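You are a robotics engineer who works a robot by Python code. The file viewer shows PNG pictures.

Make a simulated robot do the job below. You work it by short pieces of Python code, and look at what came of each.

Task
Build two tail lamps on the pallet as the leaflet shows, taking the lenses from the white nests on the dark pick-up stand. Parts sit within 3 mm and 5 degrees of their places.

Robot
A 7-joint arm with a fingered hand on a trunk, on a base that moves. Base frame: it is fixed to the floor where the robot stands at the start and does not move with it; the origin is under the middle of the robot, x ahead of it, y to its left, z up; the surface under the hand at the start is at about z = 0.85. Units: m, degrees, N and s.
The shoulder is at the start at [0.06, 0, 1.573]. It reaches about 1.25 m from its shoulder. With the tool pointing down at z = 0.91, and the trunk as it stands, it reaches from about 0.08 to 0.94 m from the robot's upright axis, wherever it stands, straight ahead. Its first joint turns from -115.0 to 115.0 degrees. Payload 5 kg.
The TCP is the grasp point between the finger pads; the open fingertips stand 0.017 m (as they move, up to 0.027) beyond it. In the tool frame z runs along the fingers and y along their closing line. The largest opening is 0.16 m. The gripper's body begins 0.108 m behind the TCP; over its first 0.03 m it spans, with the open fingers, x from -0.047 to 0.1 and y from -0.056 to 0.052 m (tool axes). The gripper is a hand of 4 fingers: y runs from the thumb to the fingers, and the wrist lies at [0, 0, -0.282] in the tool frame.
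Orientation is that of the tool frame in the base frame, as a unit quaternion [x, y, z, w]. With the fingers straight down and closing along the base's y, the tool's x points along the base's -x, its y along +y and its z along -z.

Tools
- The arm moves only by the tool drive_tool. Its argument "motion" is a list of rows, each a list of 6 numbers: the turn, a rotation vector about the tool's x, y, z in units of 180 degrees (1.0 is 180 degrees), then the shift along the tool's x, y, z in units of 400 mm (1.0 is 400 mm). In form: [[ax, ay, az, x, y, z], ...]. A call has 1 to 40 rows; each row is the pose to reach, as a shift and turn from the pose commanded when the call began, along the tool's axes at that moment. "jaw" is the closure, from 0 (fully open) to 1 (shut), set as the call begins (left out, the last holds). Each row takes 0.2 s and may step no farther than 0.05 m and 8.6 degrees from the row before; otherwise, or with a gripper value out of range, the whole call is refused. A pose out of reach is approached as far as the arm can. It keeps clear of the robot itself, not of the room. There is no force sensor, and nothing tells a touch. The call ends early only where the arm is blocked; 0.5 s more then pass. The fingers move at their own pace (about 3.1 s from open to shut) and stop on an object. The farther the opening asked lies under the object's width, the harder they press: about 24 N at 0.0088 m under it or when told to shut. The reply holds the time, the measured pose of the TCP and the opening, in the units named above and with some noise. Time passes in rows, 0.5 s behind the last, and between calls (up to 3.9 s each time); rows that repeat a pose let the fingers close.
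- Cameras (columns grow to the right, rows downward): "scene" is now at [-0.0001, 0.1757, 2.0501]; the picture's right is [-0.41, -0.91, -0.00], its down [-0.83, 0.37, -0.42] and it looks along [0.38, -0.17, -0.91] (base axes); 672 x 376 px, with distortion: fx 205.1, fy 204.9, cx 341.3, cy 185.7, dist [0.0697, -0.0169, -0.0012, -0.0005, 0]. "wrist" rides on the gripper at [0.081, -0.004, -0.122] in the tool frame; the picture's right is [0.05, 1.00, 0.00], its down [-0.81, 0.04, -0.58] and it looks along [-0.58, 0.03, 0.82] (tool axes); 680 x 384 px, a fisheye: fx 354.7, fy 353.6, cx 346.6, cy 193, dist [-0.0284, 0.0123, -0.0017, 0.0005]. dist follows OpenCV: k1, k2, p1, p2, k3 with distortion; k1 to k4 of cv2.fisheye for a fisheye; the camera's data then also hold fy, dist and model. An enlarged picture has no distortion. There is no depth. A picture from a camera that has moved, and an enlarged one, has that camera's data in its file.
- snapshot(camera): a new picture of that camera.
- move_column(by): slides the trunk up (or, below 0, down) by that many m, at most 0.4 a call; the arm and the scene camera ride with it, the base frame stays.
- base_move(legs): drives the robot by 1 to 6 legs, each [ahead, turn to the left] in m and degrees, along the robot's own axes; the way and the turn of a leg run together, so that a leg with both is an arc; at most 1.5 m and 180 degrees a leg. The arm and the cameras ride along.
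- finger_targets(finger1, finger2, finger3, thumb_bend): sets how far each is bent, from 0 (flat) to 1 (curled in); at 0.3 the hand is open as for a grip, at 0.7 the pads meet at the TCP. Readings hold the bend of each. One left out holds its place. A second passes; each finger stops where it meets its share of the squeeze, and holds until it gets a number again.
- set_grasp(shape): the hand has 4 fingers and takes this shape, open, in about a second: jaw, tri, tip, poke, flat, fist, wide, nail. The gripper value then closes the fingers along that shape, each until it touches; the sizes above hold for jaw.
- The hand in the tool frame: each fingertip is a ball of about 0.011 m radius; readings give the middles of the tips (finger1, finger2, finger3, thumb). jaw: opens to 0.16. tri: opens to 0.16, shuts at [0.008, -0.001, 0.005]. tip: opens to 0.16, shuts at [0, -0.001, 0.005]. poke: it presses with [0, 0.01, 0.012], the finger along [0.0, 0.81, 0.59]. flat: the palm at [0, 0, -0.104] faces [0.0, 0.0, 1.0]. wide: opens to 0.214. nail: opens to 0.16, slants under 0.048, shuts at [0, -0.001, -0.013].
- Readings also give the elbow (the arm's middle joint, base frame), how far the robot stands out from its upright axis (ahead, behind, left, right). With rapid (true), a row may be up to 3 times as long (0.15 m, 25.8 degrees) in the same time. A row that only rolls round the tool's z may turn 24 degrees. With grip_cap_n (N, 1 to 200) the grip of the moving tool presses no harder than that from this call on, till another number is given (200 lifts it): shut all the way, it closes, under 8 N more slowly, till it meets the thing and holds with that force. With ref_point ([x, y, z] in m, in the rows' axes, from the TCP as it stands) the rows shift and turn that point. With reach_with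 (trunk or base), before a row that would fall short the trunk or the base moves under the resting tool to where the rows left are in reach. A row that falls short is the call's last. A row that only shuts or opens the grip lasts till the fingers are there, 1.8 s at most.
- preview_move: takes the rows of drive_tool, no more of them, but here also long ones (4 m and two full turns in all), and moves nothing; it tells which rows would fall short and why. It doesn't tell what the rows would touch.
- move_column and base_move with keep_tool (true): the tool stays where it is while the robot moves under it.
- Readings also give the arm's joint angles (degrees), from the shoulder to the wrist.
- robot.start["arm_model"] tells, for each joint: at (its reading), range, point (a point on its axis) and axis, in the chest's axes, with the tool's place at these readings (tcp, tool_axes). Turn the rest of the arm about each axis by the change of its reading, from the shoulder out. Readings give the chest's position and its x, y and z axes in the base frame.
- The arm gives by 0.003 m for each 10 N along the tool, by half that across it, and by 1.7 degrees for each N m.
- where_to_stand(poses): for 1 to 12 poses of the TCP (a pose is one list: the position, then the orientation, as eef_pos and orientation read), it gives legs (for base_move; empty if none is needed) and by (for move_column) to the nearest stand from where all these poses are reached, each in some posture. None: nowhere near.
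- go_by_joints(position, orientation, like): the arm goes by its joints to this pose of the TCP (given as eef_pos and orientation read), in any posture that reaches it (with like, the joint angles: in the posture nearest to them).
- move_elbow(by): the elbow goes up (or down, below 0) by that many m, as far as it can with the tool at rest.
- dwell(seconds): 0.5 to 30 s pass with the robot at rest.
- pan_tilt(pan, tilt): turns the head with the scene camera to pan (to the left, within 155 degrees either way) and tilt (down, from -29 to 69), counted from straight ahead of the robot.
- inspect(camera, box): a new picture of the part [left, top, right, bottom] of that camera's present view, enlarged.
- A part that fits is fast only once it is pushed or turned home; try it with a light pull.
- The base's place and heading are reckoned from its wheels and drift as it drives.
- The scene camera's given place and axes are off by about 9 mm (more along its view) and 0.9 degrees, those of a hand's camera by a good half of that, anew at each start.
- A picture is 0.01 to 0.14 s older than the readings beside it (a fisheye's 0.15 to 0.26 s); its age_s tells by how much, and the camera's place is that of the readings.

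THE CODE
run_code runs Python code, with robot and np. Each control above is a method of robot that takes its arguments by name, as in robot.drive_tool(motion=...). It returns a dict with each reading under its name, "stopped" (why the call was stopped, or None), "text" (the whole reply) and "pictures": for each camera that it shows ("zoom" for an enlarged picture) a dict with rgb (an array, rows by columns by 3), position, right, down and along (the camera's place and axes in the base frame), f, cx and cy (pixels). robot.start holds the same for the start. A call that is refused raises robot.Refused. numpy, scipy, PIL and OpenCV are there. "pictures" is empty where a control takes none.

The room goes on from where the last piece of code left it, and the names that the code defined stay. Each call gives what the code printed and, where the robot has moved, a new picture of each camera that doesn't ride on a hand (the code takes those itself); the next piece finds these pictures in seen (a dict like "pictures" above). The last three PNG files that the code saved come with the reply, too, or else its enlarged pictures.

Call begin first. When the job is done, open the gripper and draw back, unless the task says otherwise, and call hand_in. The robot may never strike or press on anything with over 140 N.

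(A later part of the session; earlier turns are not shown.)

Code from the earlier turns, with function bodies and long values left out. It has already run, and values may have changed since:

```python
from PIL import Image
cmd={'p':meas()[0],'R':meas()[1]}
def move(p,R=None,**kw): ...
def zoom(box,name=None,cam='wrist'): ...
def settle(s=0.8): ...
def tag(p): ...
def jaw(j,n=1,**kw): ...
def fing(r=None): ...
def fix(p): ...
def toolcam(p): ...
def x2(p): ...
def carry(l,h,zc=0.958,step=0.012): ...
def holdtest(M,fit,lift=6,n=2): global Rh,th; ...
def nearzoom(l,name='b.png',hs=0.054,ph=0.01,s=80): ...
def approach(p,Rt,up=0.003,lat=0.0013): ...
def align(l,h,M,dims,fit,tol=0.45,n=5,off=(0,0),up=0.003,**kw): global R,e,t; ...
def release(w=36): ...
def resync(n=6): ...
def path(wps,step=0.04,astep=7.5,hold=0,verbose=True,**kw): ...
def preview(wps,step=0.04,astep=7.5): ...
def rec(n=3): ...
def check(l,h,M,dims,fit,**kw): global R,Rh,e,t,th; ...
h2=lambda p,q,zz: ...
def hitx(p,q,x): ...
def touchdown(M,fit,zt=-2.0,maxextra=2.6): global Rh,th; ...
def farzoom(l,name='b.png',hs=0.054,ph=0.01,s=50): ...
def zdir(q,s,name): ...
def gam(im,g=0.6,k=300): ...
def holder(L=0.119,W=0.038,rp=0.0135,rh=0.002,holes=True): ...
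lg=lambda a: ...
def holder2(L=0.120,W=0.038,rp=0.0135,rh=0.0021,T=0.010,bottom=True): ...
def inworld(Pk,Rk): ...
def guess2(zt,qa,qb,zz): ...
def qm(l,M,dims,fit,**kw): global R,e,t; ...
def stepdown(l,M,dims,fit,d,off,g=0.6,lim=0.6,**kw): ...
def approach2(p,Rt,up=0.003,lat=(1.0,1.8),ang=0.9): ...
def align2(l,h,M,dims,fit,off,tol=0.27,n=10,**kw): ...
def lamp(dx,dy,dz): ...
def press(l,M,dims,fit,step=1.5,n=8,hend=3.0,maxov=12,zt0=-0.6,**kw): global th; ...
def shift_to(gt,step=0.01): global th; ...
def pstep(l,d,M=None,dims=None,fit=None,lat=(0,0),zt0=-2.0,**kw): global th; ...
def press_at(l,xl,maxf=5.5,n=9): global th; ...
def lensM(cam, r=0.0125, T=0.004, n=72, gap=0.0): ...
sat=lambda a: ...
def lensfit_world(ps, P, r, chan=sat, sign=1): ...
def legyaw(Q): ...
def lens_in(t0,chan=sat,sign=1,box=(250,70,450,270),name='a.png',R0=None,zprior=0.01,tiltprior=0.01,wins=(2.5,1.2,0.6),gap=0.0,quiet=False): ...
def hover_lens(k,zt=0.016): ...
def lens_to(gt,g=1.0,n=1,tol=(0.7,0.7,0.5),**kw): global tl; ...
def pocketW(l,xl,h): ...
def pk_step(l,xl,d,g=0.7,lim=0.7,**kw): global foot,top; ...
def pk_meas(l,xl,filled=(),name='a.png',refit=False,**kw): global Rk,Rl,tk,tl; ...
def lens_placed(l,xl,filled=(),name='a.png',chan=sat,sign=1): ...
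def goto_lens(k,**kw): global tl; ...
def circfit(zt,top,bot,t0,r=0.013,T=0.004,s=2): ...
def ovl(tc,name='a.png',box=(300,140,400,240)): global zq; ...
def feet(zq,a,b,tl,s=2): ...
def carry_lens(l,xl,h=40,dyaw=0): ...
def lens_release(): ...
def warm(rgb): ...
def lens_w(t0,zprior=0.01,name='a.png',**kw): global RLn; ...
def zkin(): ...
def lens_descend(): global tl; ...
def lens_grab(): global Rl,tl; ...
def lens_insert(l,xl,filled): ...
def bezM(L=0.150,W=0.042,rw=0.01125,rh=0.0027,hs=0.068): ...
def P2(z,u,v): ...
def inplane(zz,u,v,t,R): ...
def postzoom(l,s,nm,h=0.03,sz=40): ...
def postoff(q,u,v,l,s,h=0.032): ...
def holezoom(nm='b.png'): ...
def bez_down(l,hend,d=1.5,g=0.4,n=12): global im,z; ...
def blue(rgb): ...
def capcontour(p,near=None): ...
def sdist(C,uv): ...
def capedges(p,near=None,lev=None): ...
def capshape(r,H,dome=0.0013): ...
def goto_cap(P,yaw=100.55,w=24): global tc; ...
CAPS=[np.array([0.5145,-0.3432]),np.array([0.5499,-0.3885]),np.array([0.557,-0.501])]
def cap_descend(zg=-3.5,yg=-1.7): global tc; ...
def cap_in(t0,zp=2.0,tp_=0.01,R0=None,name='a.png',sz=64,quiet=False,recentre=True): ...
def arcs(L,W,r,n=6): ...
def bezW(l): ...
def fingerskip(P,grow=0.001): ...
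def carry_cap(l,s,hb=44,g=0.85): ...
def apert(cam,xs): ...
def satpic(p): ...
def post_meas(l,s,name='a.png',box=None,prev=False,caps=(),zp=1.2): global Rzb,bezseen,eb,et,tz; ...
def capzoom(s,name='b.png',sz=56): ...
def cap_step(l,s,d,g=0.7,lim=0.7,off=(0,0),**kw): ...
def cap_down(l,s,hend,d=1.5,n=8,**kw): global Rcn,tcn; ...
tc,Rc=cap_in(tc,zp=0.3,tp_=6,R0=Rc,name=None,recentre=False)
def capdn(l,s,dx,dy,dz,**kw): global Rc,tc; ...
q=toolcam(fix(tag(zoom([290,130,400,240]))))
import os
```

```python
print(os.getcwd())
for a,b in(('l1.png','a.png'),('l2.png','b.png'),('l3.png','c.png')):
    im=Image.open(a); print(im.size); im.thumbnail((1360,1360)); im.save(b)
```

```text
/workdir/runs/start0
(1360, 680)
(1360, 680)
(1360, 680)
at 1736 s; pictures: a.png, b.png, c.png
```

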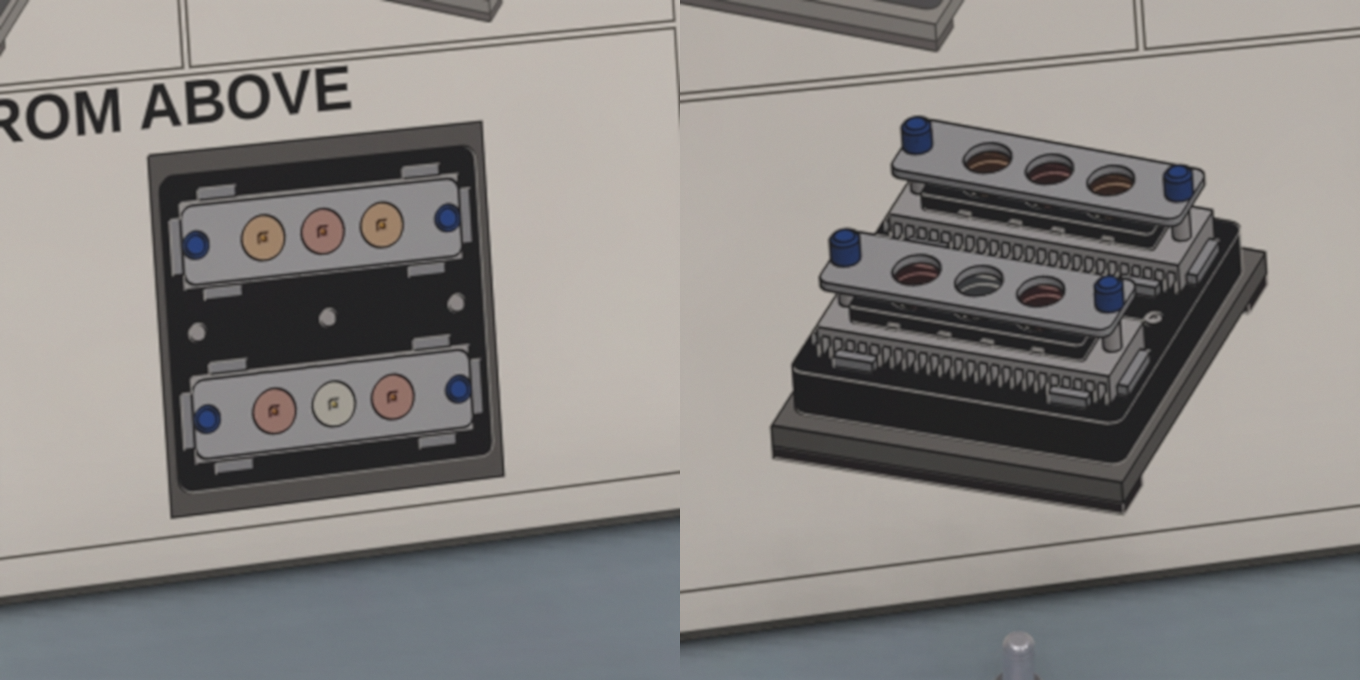

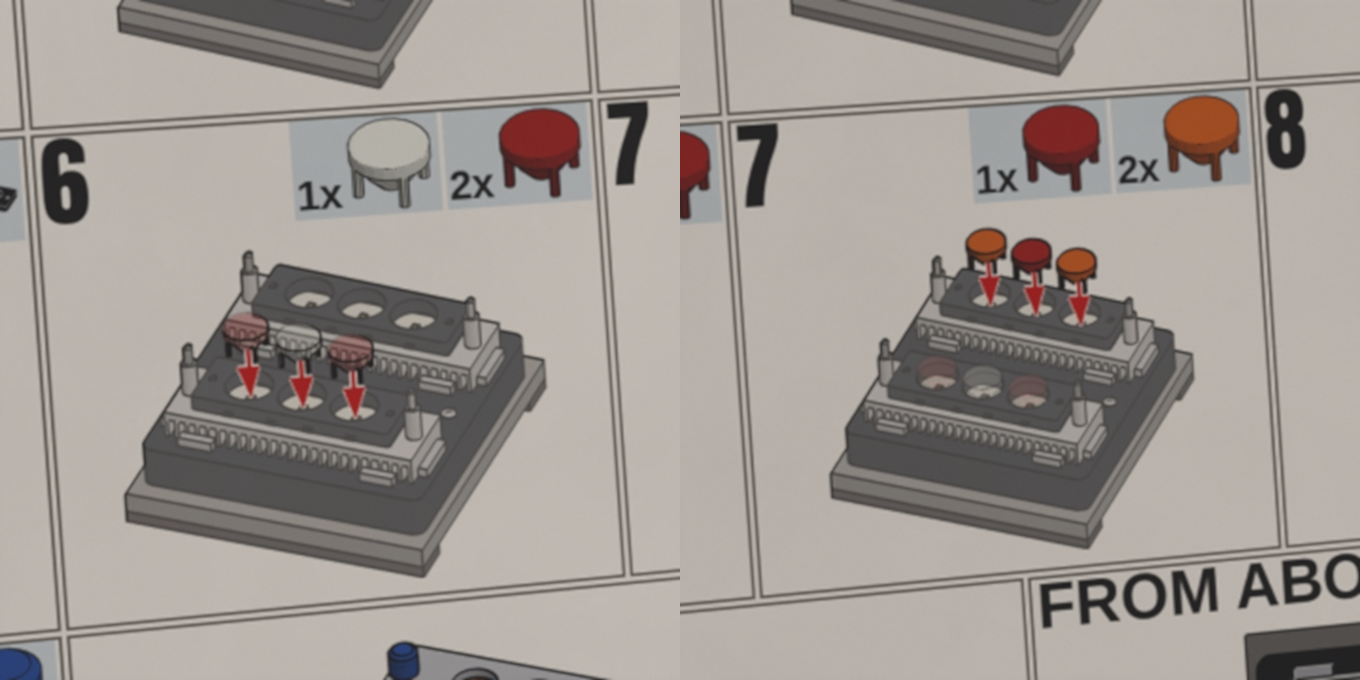

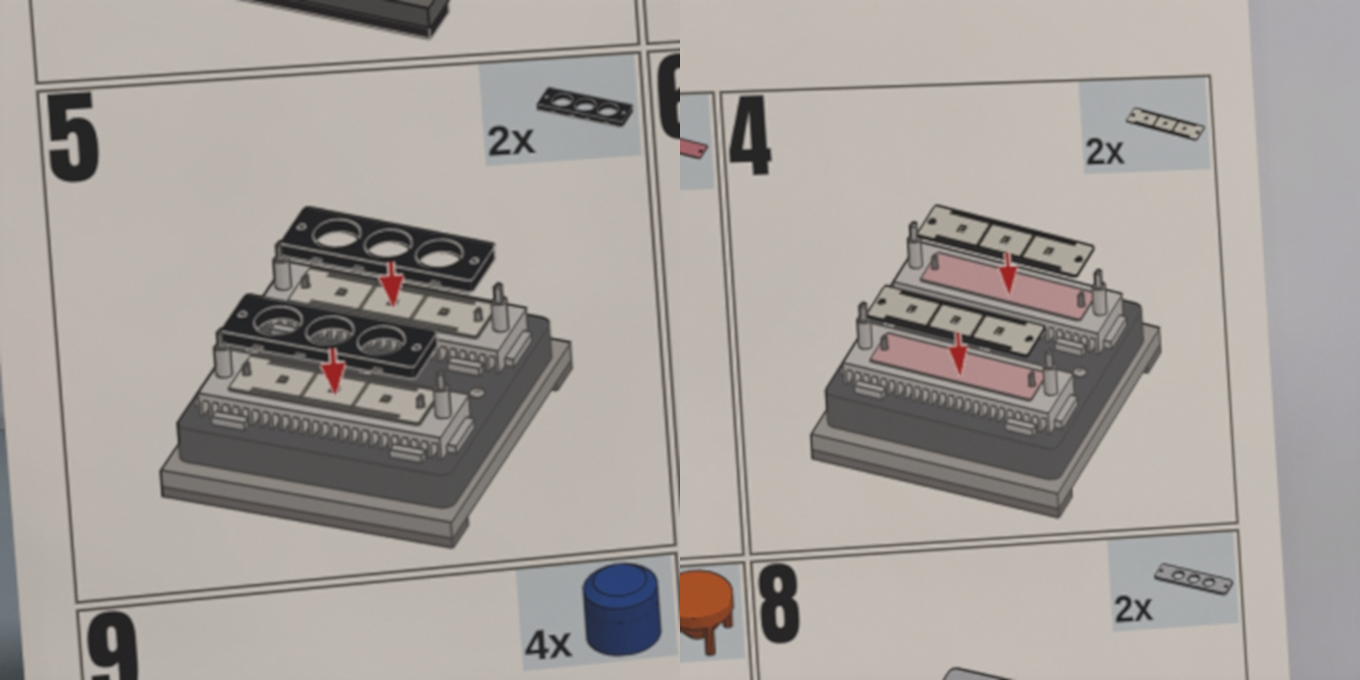

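```python
goto_cap(CAPS[1])
```

```text
1744.2 nail w 0.0241 bend [0.02, 0.7, 0.02, 0.54] tips [[30.1, 123.4, -14.9], [-0.2, 21.8, -11.7], [-30.5, 125.5, -14.8], [-1.1, -25.0, -14.1]]
[29.0, 68.4, -11.6, 99.9, -137.8, -16.1, -85.0]
cap in tool [ 1.11 -2.21 15.91] [-0. -0.  0.] bottom [ 1.11 -2.21 27.91] n 249 43 med 0.025
at 1744 s; pictures: scene, a.png
```

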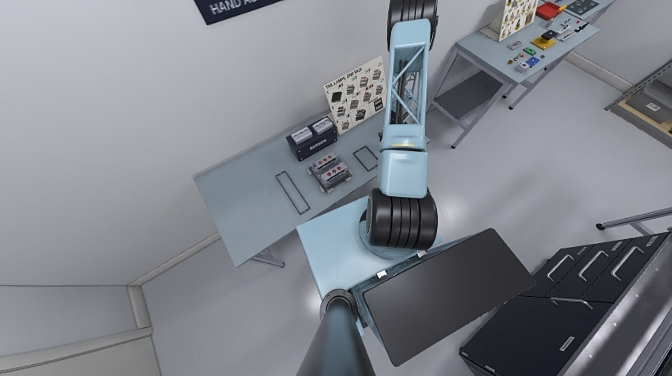

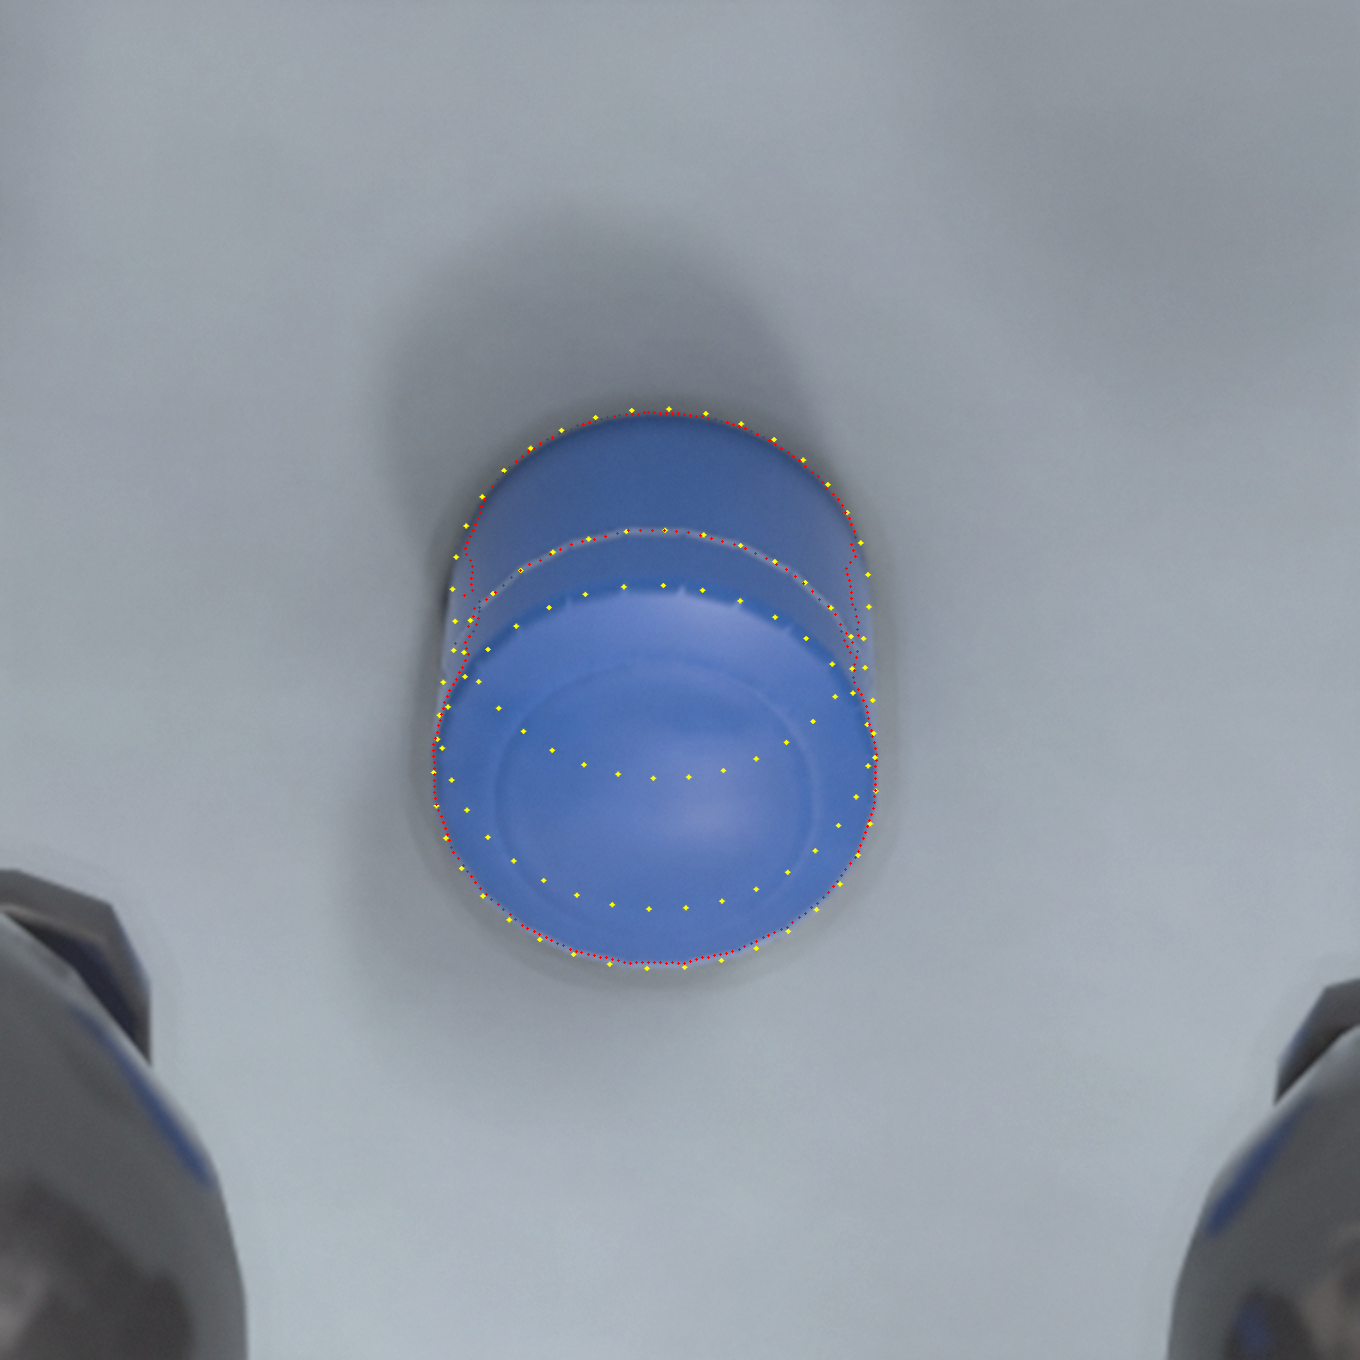

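```python
cap_descend()
def cap_grip():
    global tc,Rc
    jaw(1,3,grip_cap_n=1.5); settle(1.5); fing()
    move(cmd['p']+[0,0,0.005],step=0.003,verbose=False); settle(0.6); fing()
    tc,Rc=cap_in(tc,zp=0.4,tp_=6)
cap_grip()
```

```text
cap in tool [ 0.43 -1.42  4.37] [-0. -0.  0.] bottom [ 0.43 -1.42 16.37] n 266 45 med 0.025
cap in tool [-0.   -2.61 -3.14] [-0. -0.  0.] bottom [-0.   -2.61  8.86] n 278 45 med 0.030
[ 0.5488 -0.3903  0.8607] [ 0.547  -0.3877  0.8587]
1750.4 nail w 0.0047 bend [0.08, 0.74, 0.07, 0.59] tips [[30.0, 117.5, -9.6], [-0.2, 12.1, -11.9], [-29.7, 118.3, -10.2], [0.3, -17.9, -15.3]]
1751.7 nail w 0.0047 bend [0.08, 0.74, 0.07, 0.59] tips [[30.0, 117.5, -9.6], [-0.2, 12.1, -11.9], [-29.7, 118.3, -10.2], [0.3, -17.9, -15.3]]
cap in tool [-0.19 -2.06 -3.04] [ 0.3 -0.3  0. ] bottom [-0.26 -2.12  8.96] n 168 42 med 0.027
at 1752 s; pictures: scene, a.png
```

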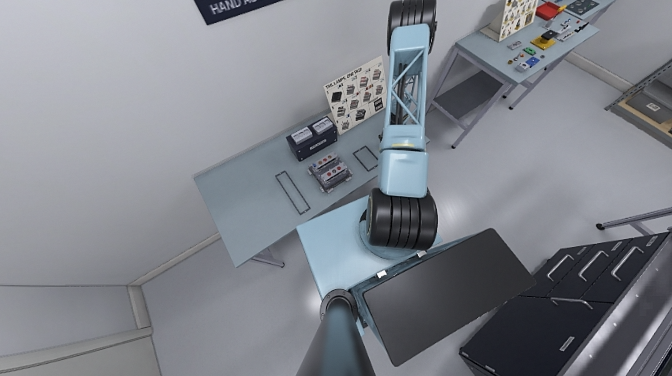

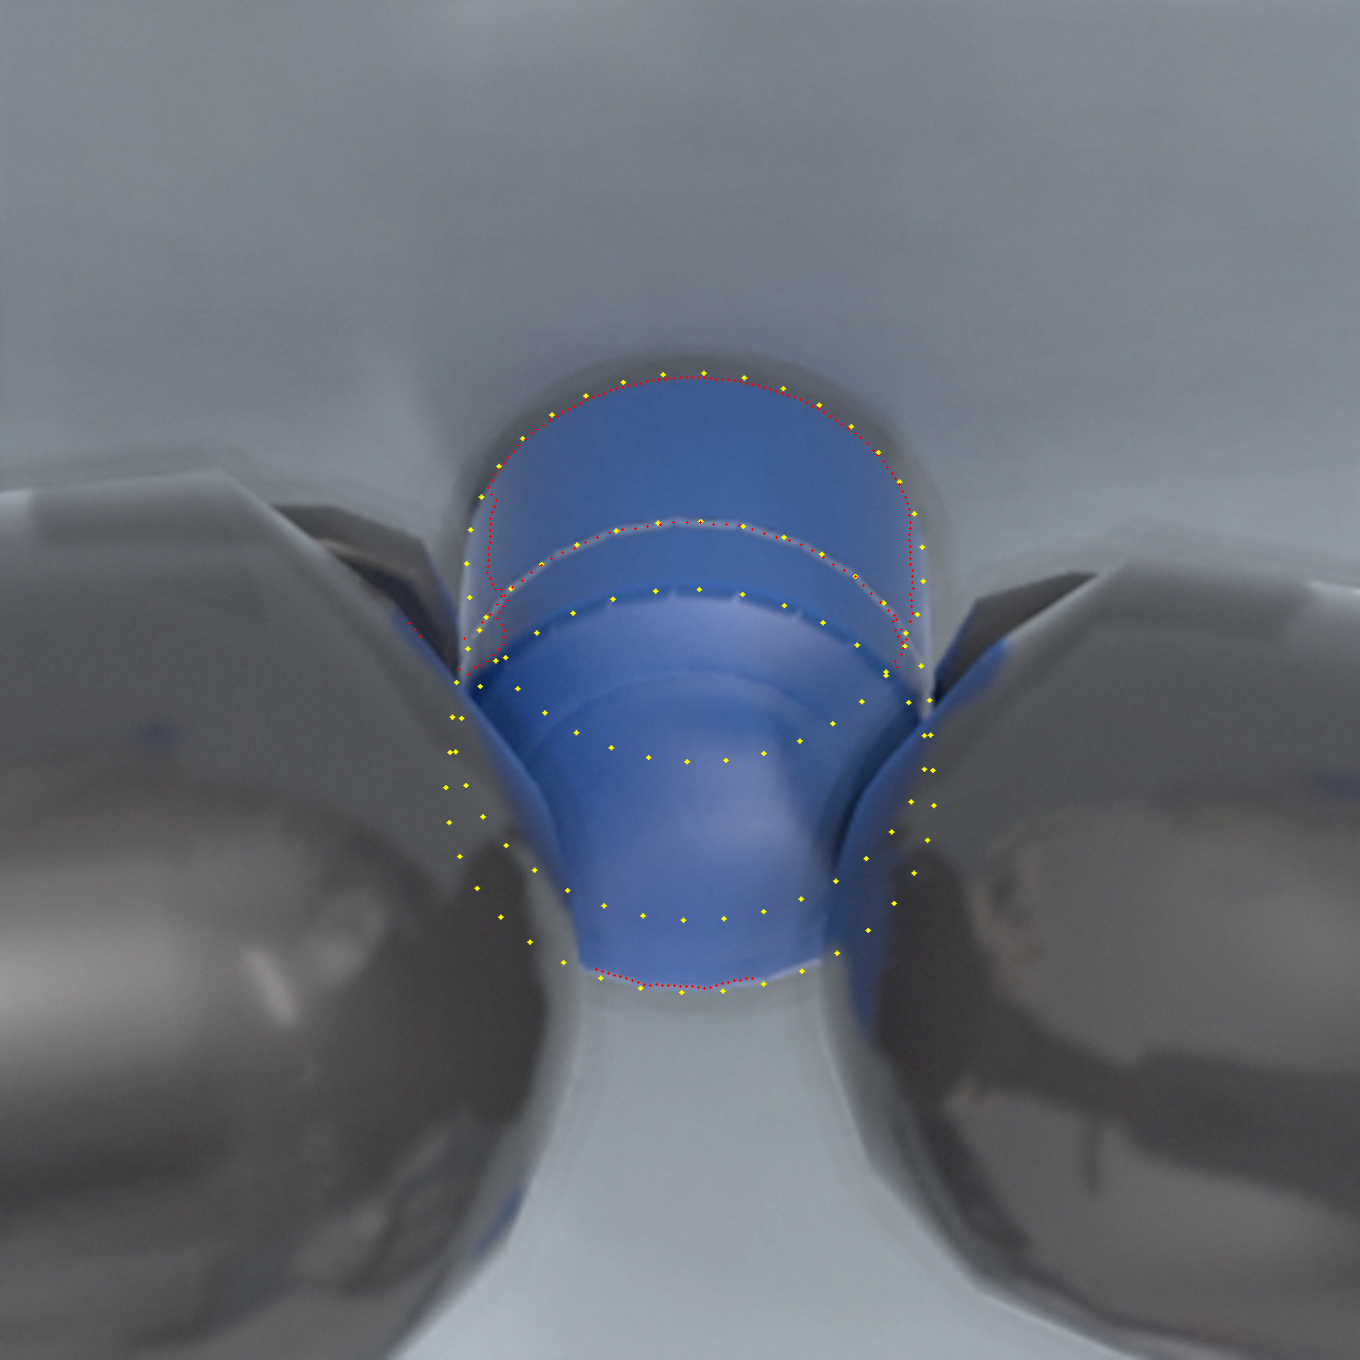

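```python
carry_cap('far',-1)
tc,Rc=cap_in(tc,zp=0.3,tp_=6,R0=Rc,name=None,recentre=False)
post_meas('far',-1,caps=(1,)); capzoom(-1)
```

```text
1759.5 nail w 0.0047 bend [0.08, 0.74, 0.07, 0.59] tips [[30.0, 117.5, -9.6], [-0.2, 12.1, -11.9], [-29.7, 118.3, -10.2], [0.3, -17.9, -15.3]]
1762.3 nail w 0.0047 bend [0.08, 0.74, 0.07, 0.59] tips [[30.0, 117.5, -9.6], [-0.2, 12.1, -11.9], [-29.7, 118.3, -10.2], [0.3, -17.9, -15.3]]
cap in tool [-0.19 -2.12 -2.99] [ 0.3 -0.3  0. ] bottom [-0.26 -2.18  9.01] n 166 43 med 0.023
bottom [-0.47  0.31 42.73] top [-0.54  0.31 54.73] 226 194 0.072 cmd h 54.0 [[12.1, -11.9], [-17.9, -15.3]]
at 1762 s; pictures: scene, a.png, b.png
```

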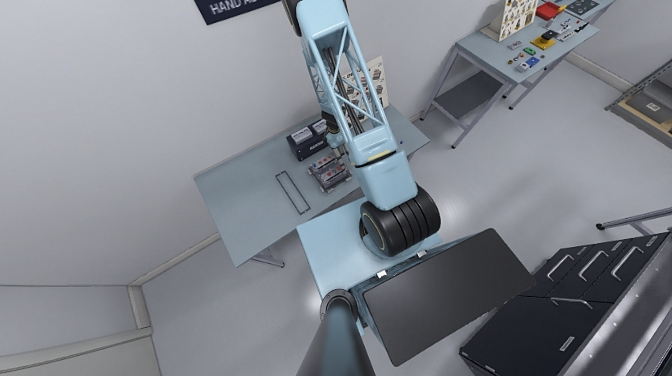

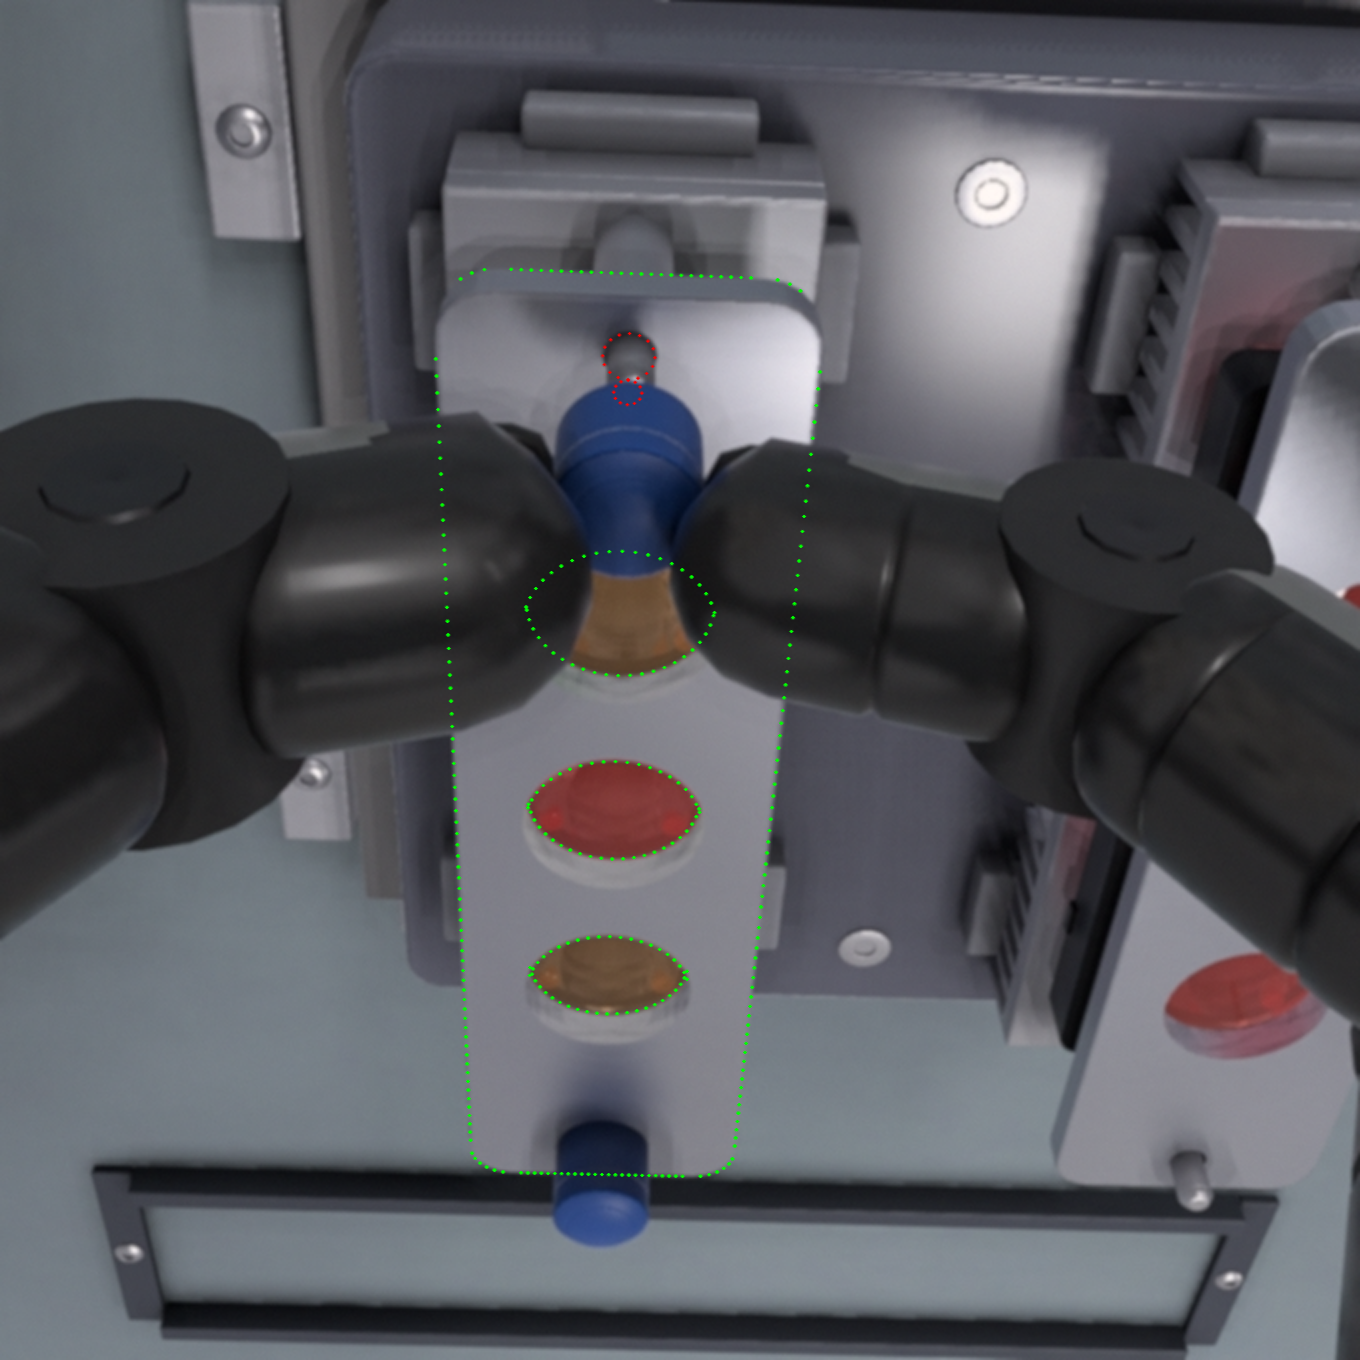

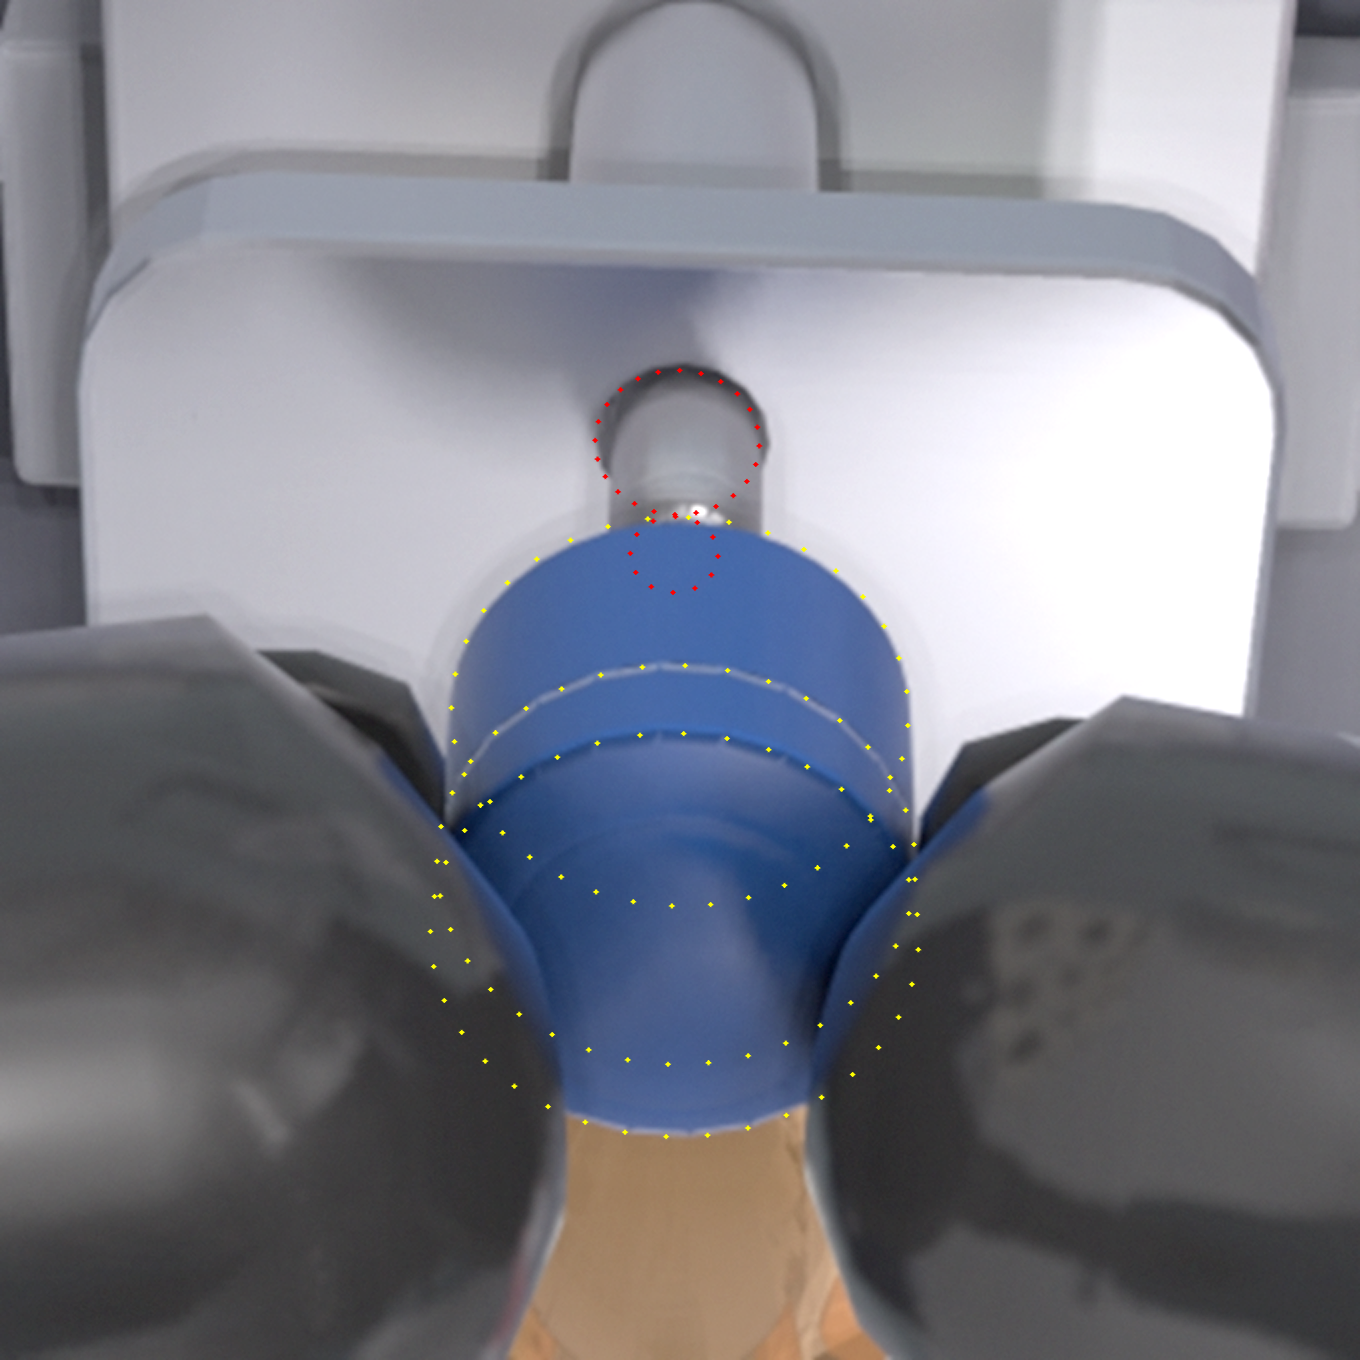

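```python
kw=dict(caps=(1,),off=(0.1,0.2))
cap_step('far',-1,4,name=None,**kw); cap_step('far',-1,3,name=None,**kw); cap_step('far',-1,2,g=0.5,name=None,**kw)
cap_down('far',-1,28,**kw); capzoom(-1)
```

```text
bottom [ 0.96  0.27 39.03] top [ 0.89  0.28 51.03] 228 188 0.064 cmd h 50.0 [[12.1, -11.9], [-17.9, -15.3]]
bottom [-0.03  0.12 35.98] top [-0.11  0.12 47.98] 229 192 0.062 cmd h 47.0 [[12.1, -11.9], [-17.9, -15.3]]
bottom [ 0.04  0.03 33.82] top [-0.04  0.05 45.82] 232 195 0.06 cmd h 45.0 [[12.1, -11.9], [-17.9, -15.3]]
bottom [ 0.07 -0.1  32.7 ] top [-0.01 -0.08 44.7 ] 235 203 0.057 cmd h 43.5 [[12.1, -11.9], [-17.9, -15.3]]
cap in tool [-0.21 -2.13 -2.96] [ 0.2 -0.3  0. ] bottom [-0.29 -2.17  9.04] n 167 44 med 0.031
bottom [ 0.43 -0.01 31.03] top [ 0.34 -0.   43.03] 236 204 0.055 cmd h 42.0 [[12.1, -11.9], [-17.9, -15.3]]
cap in tool [-0.23 -2.13 -2.94] [ 0.2 -0.3  0. ] bottom [-0.3  -2.17  9.06] n 168 44 med 0.026
bottom [ 0.52 -0.17 29.3 ] top [ 0.42 -0.16 41.3 ] 236 199 0.051 cmd h 40.5 [[12.1, -11.9], [-17.9, -15.3]]
cap in tool [-0.27 -2.12 -2.93] [ 0.1  1.5 -0. ] bottom [ 0.04 -2.14  9.07] n 175 44 med 0.021
bottom [ 0.54 -0.22 27.84] top [ 0.44 -0.21 39.84] 239 205 0.049 cmd h 39.0 [[12.1, -11.9], [-17.9, -15.3]]
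cap in tool [-0.23 -2.12 -3.  ] [-0.1  2.2 -0. ] bottom [ 0.24 -2.09  8.99] n 280 44 med 0.673
moved in pinch
at 1770 s; pictures: scene, b.png
```

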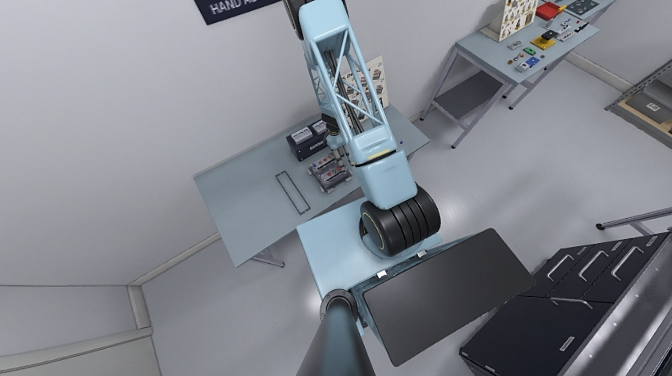

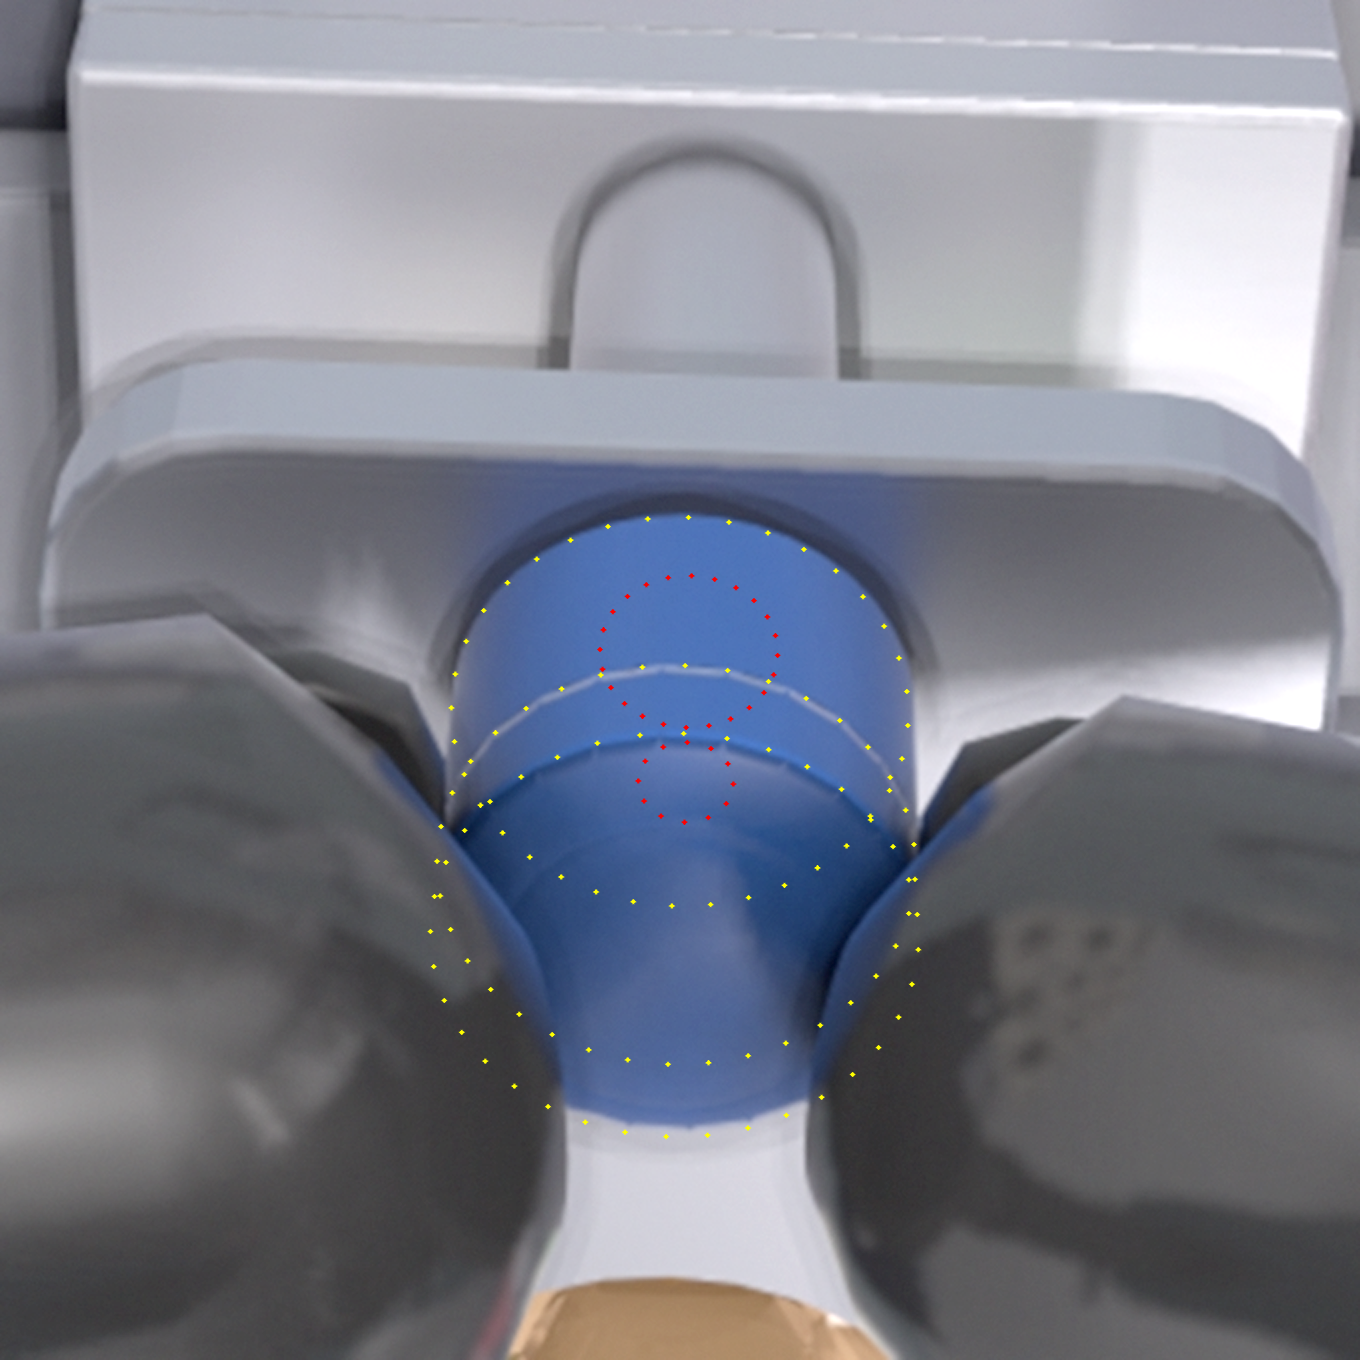

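```python
for d in((-0.5,0.2,-1.5),(0,0,-1.4)):
    move(cmd['p']+lamp(*d),step=0.003,verbose=False); settle(0.6); post_meas('far',-1,prev=True,name=None,caps=(1,))
capzoom(-1)
```

```text
bottom [-0.31  0.16 26.68] top [-0.41  0.17 38.68] 245 212 0.057 cmd h 37.5 [[12.1, -11.9], [-17.9, -15.3]]
bottom [-0.21  0.02 25.17] top [-0.31  0.02 37.17] 244 215 0.058 cmd h 36.1 [[12.1, -11.9], [-17.9, -15.3]]
at 1772 s; pictures: scene, b.png
```

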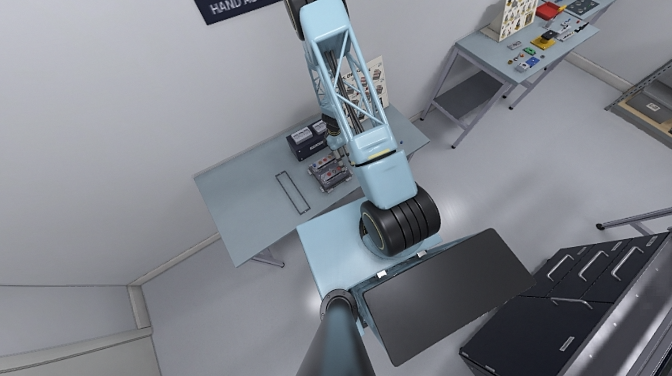

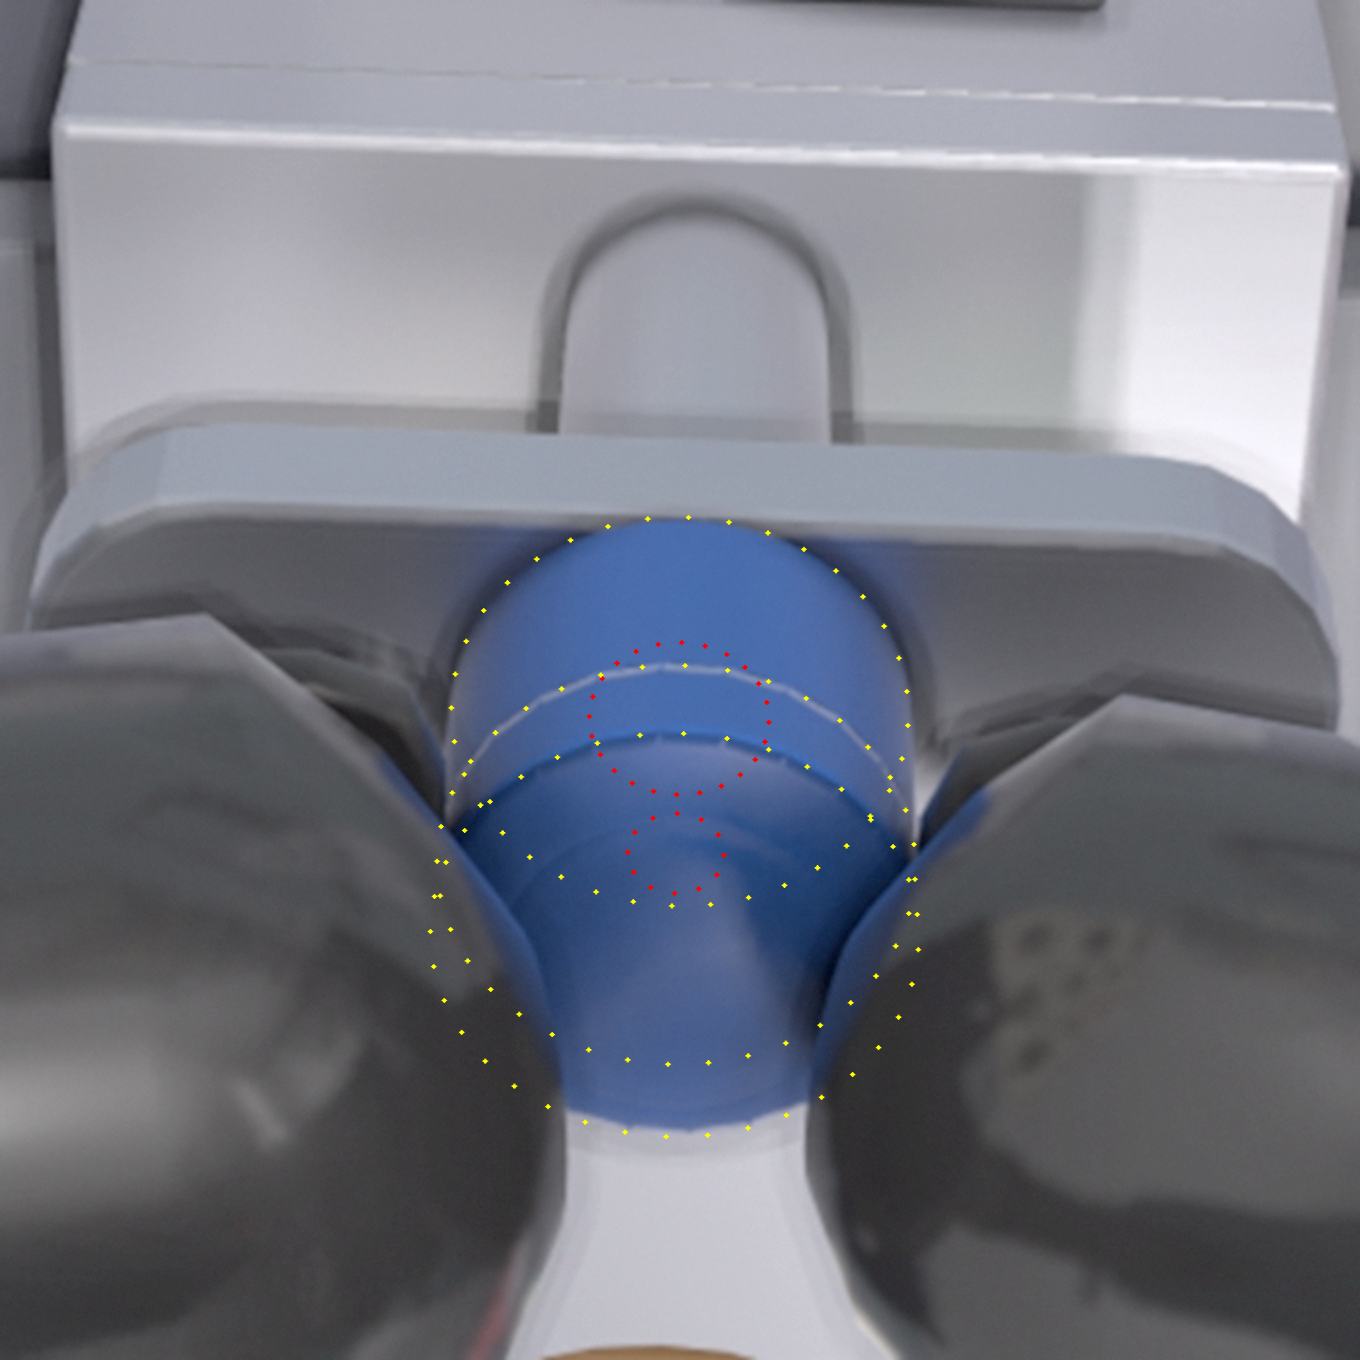

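```python
def cap_release(name='b.png'):
    jaw(1-22/160,3); settle(0.8)
    move(cmd['p']+[0,0,0.016],step=0.004,verbose=False); settle(0.6); fing()
    q=toolcam(fix(tag(zoom([290,130,400,240])))); Image.fromarray(gam(x2(q),0.75,320)).save(name)
cap_release()
goto_cap(CAPS[2])
```

```text
1776.5 nail w 0.0215 bend [0.02, 0.7, 0.01, 0.55] tips [[30.5, 124.5, -15.5], [0.5, 21.6, -10.4], [-30.7, 124.9, -15.0], [-0.2, -23.7, -14.2]]
1783.4 nail w 0.0213 bend [0.02, 0.7, 0.01, 0.55] tips [[30.5, 124.5, -15.5], [0.5, 21.6, -10.4], [-30.7, 124.9, -15.0], [-0.1, -24.1, -13.9]]
[32.0, 73.3, -19.1, 86.2, -137.9, -28.0, -86.8]
cap in tool [ 0.08 -2.27 15.97] [0. 0. 0.] bottom [ 0.08 -2.27 27.97] n 248 44 med 0.032
at 1783 s; pictures: scene, b.png, a.png
```

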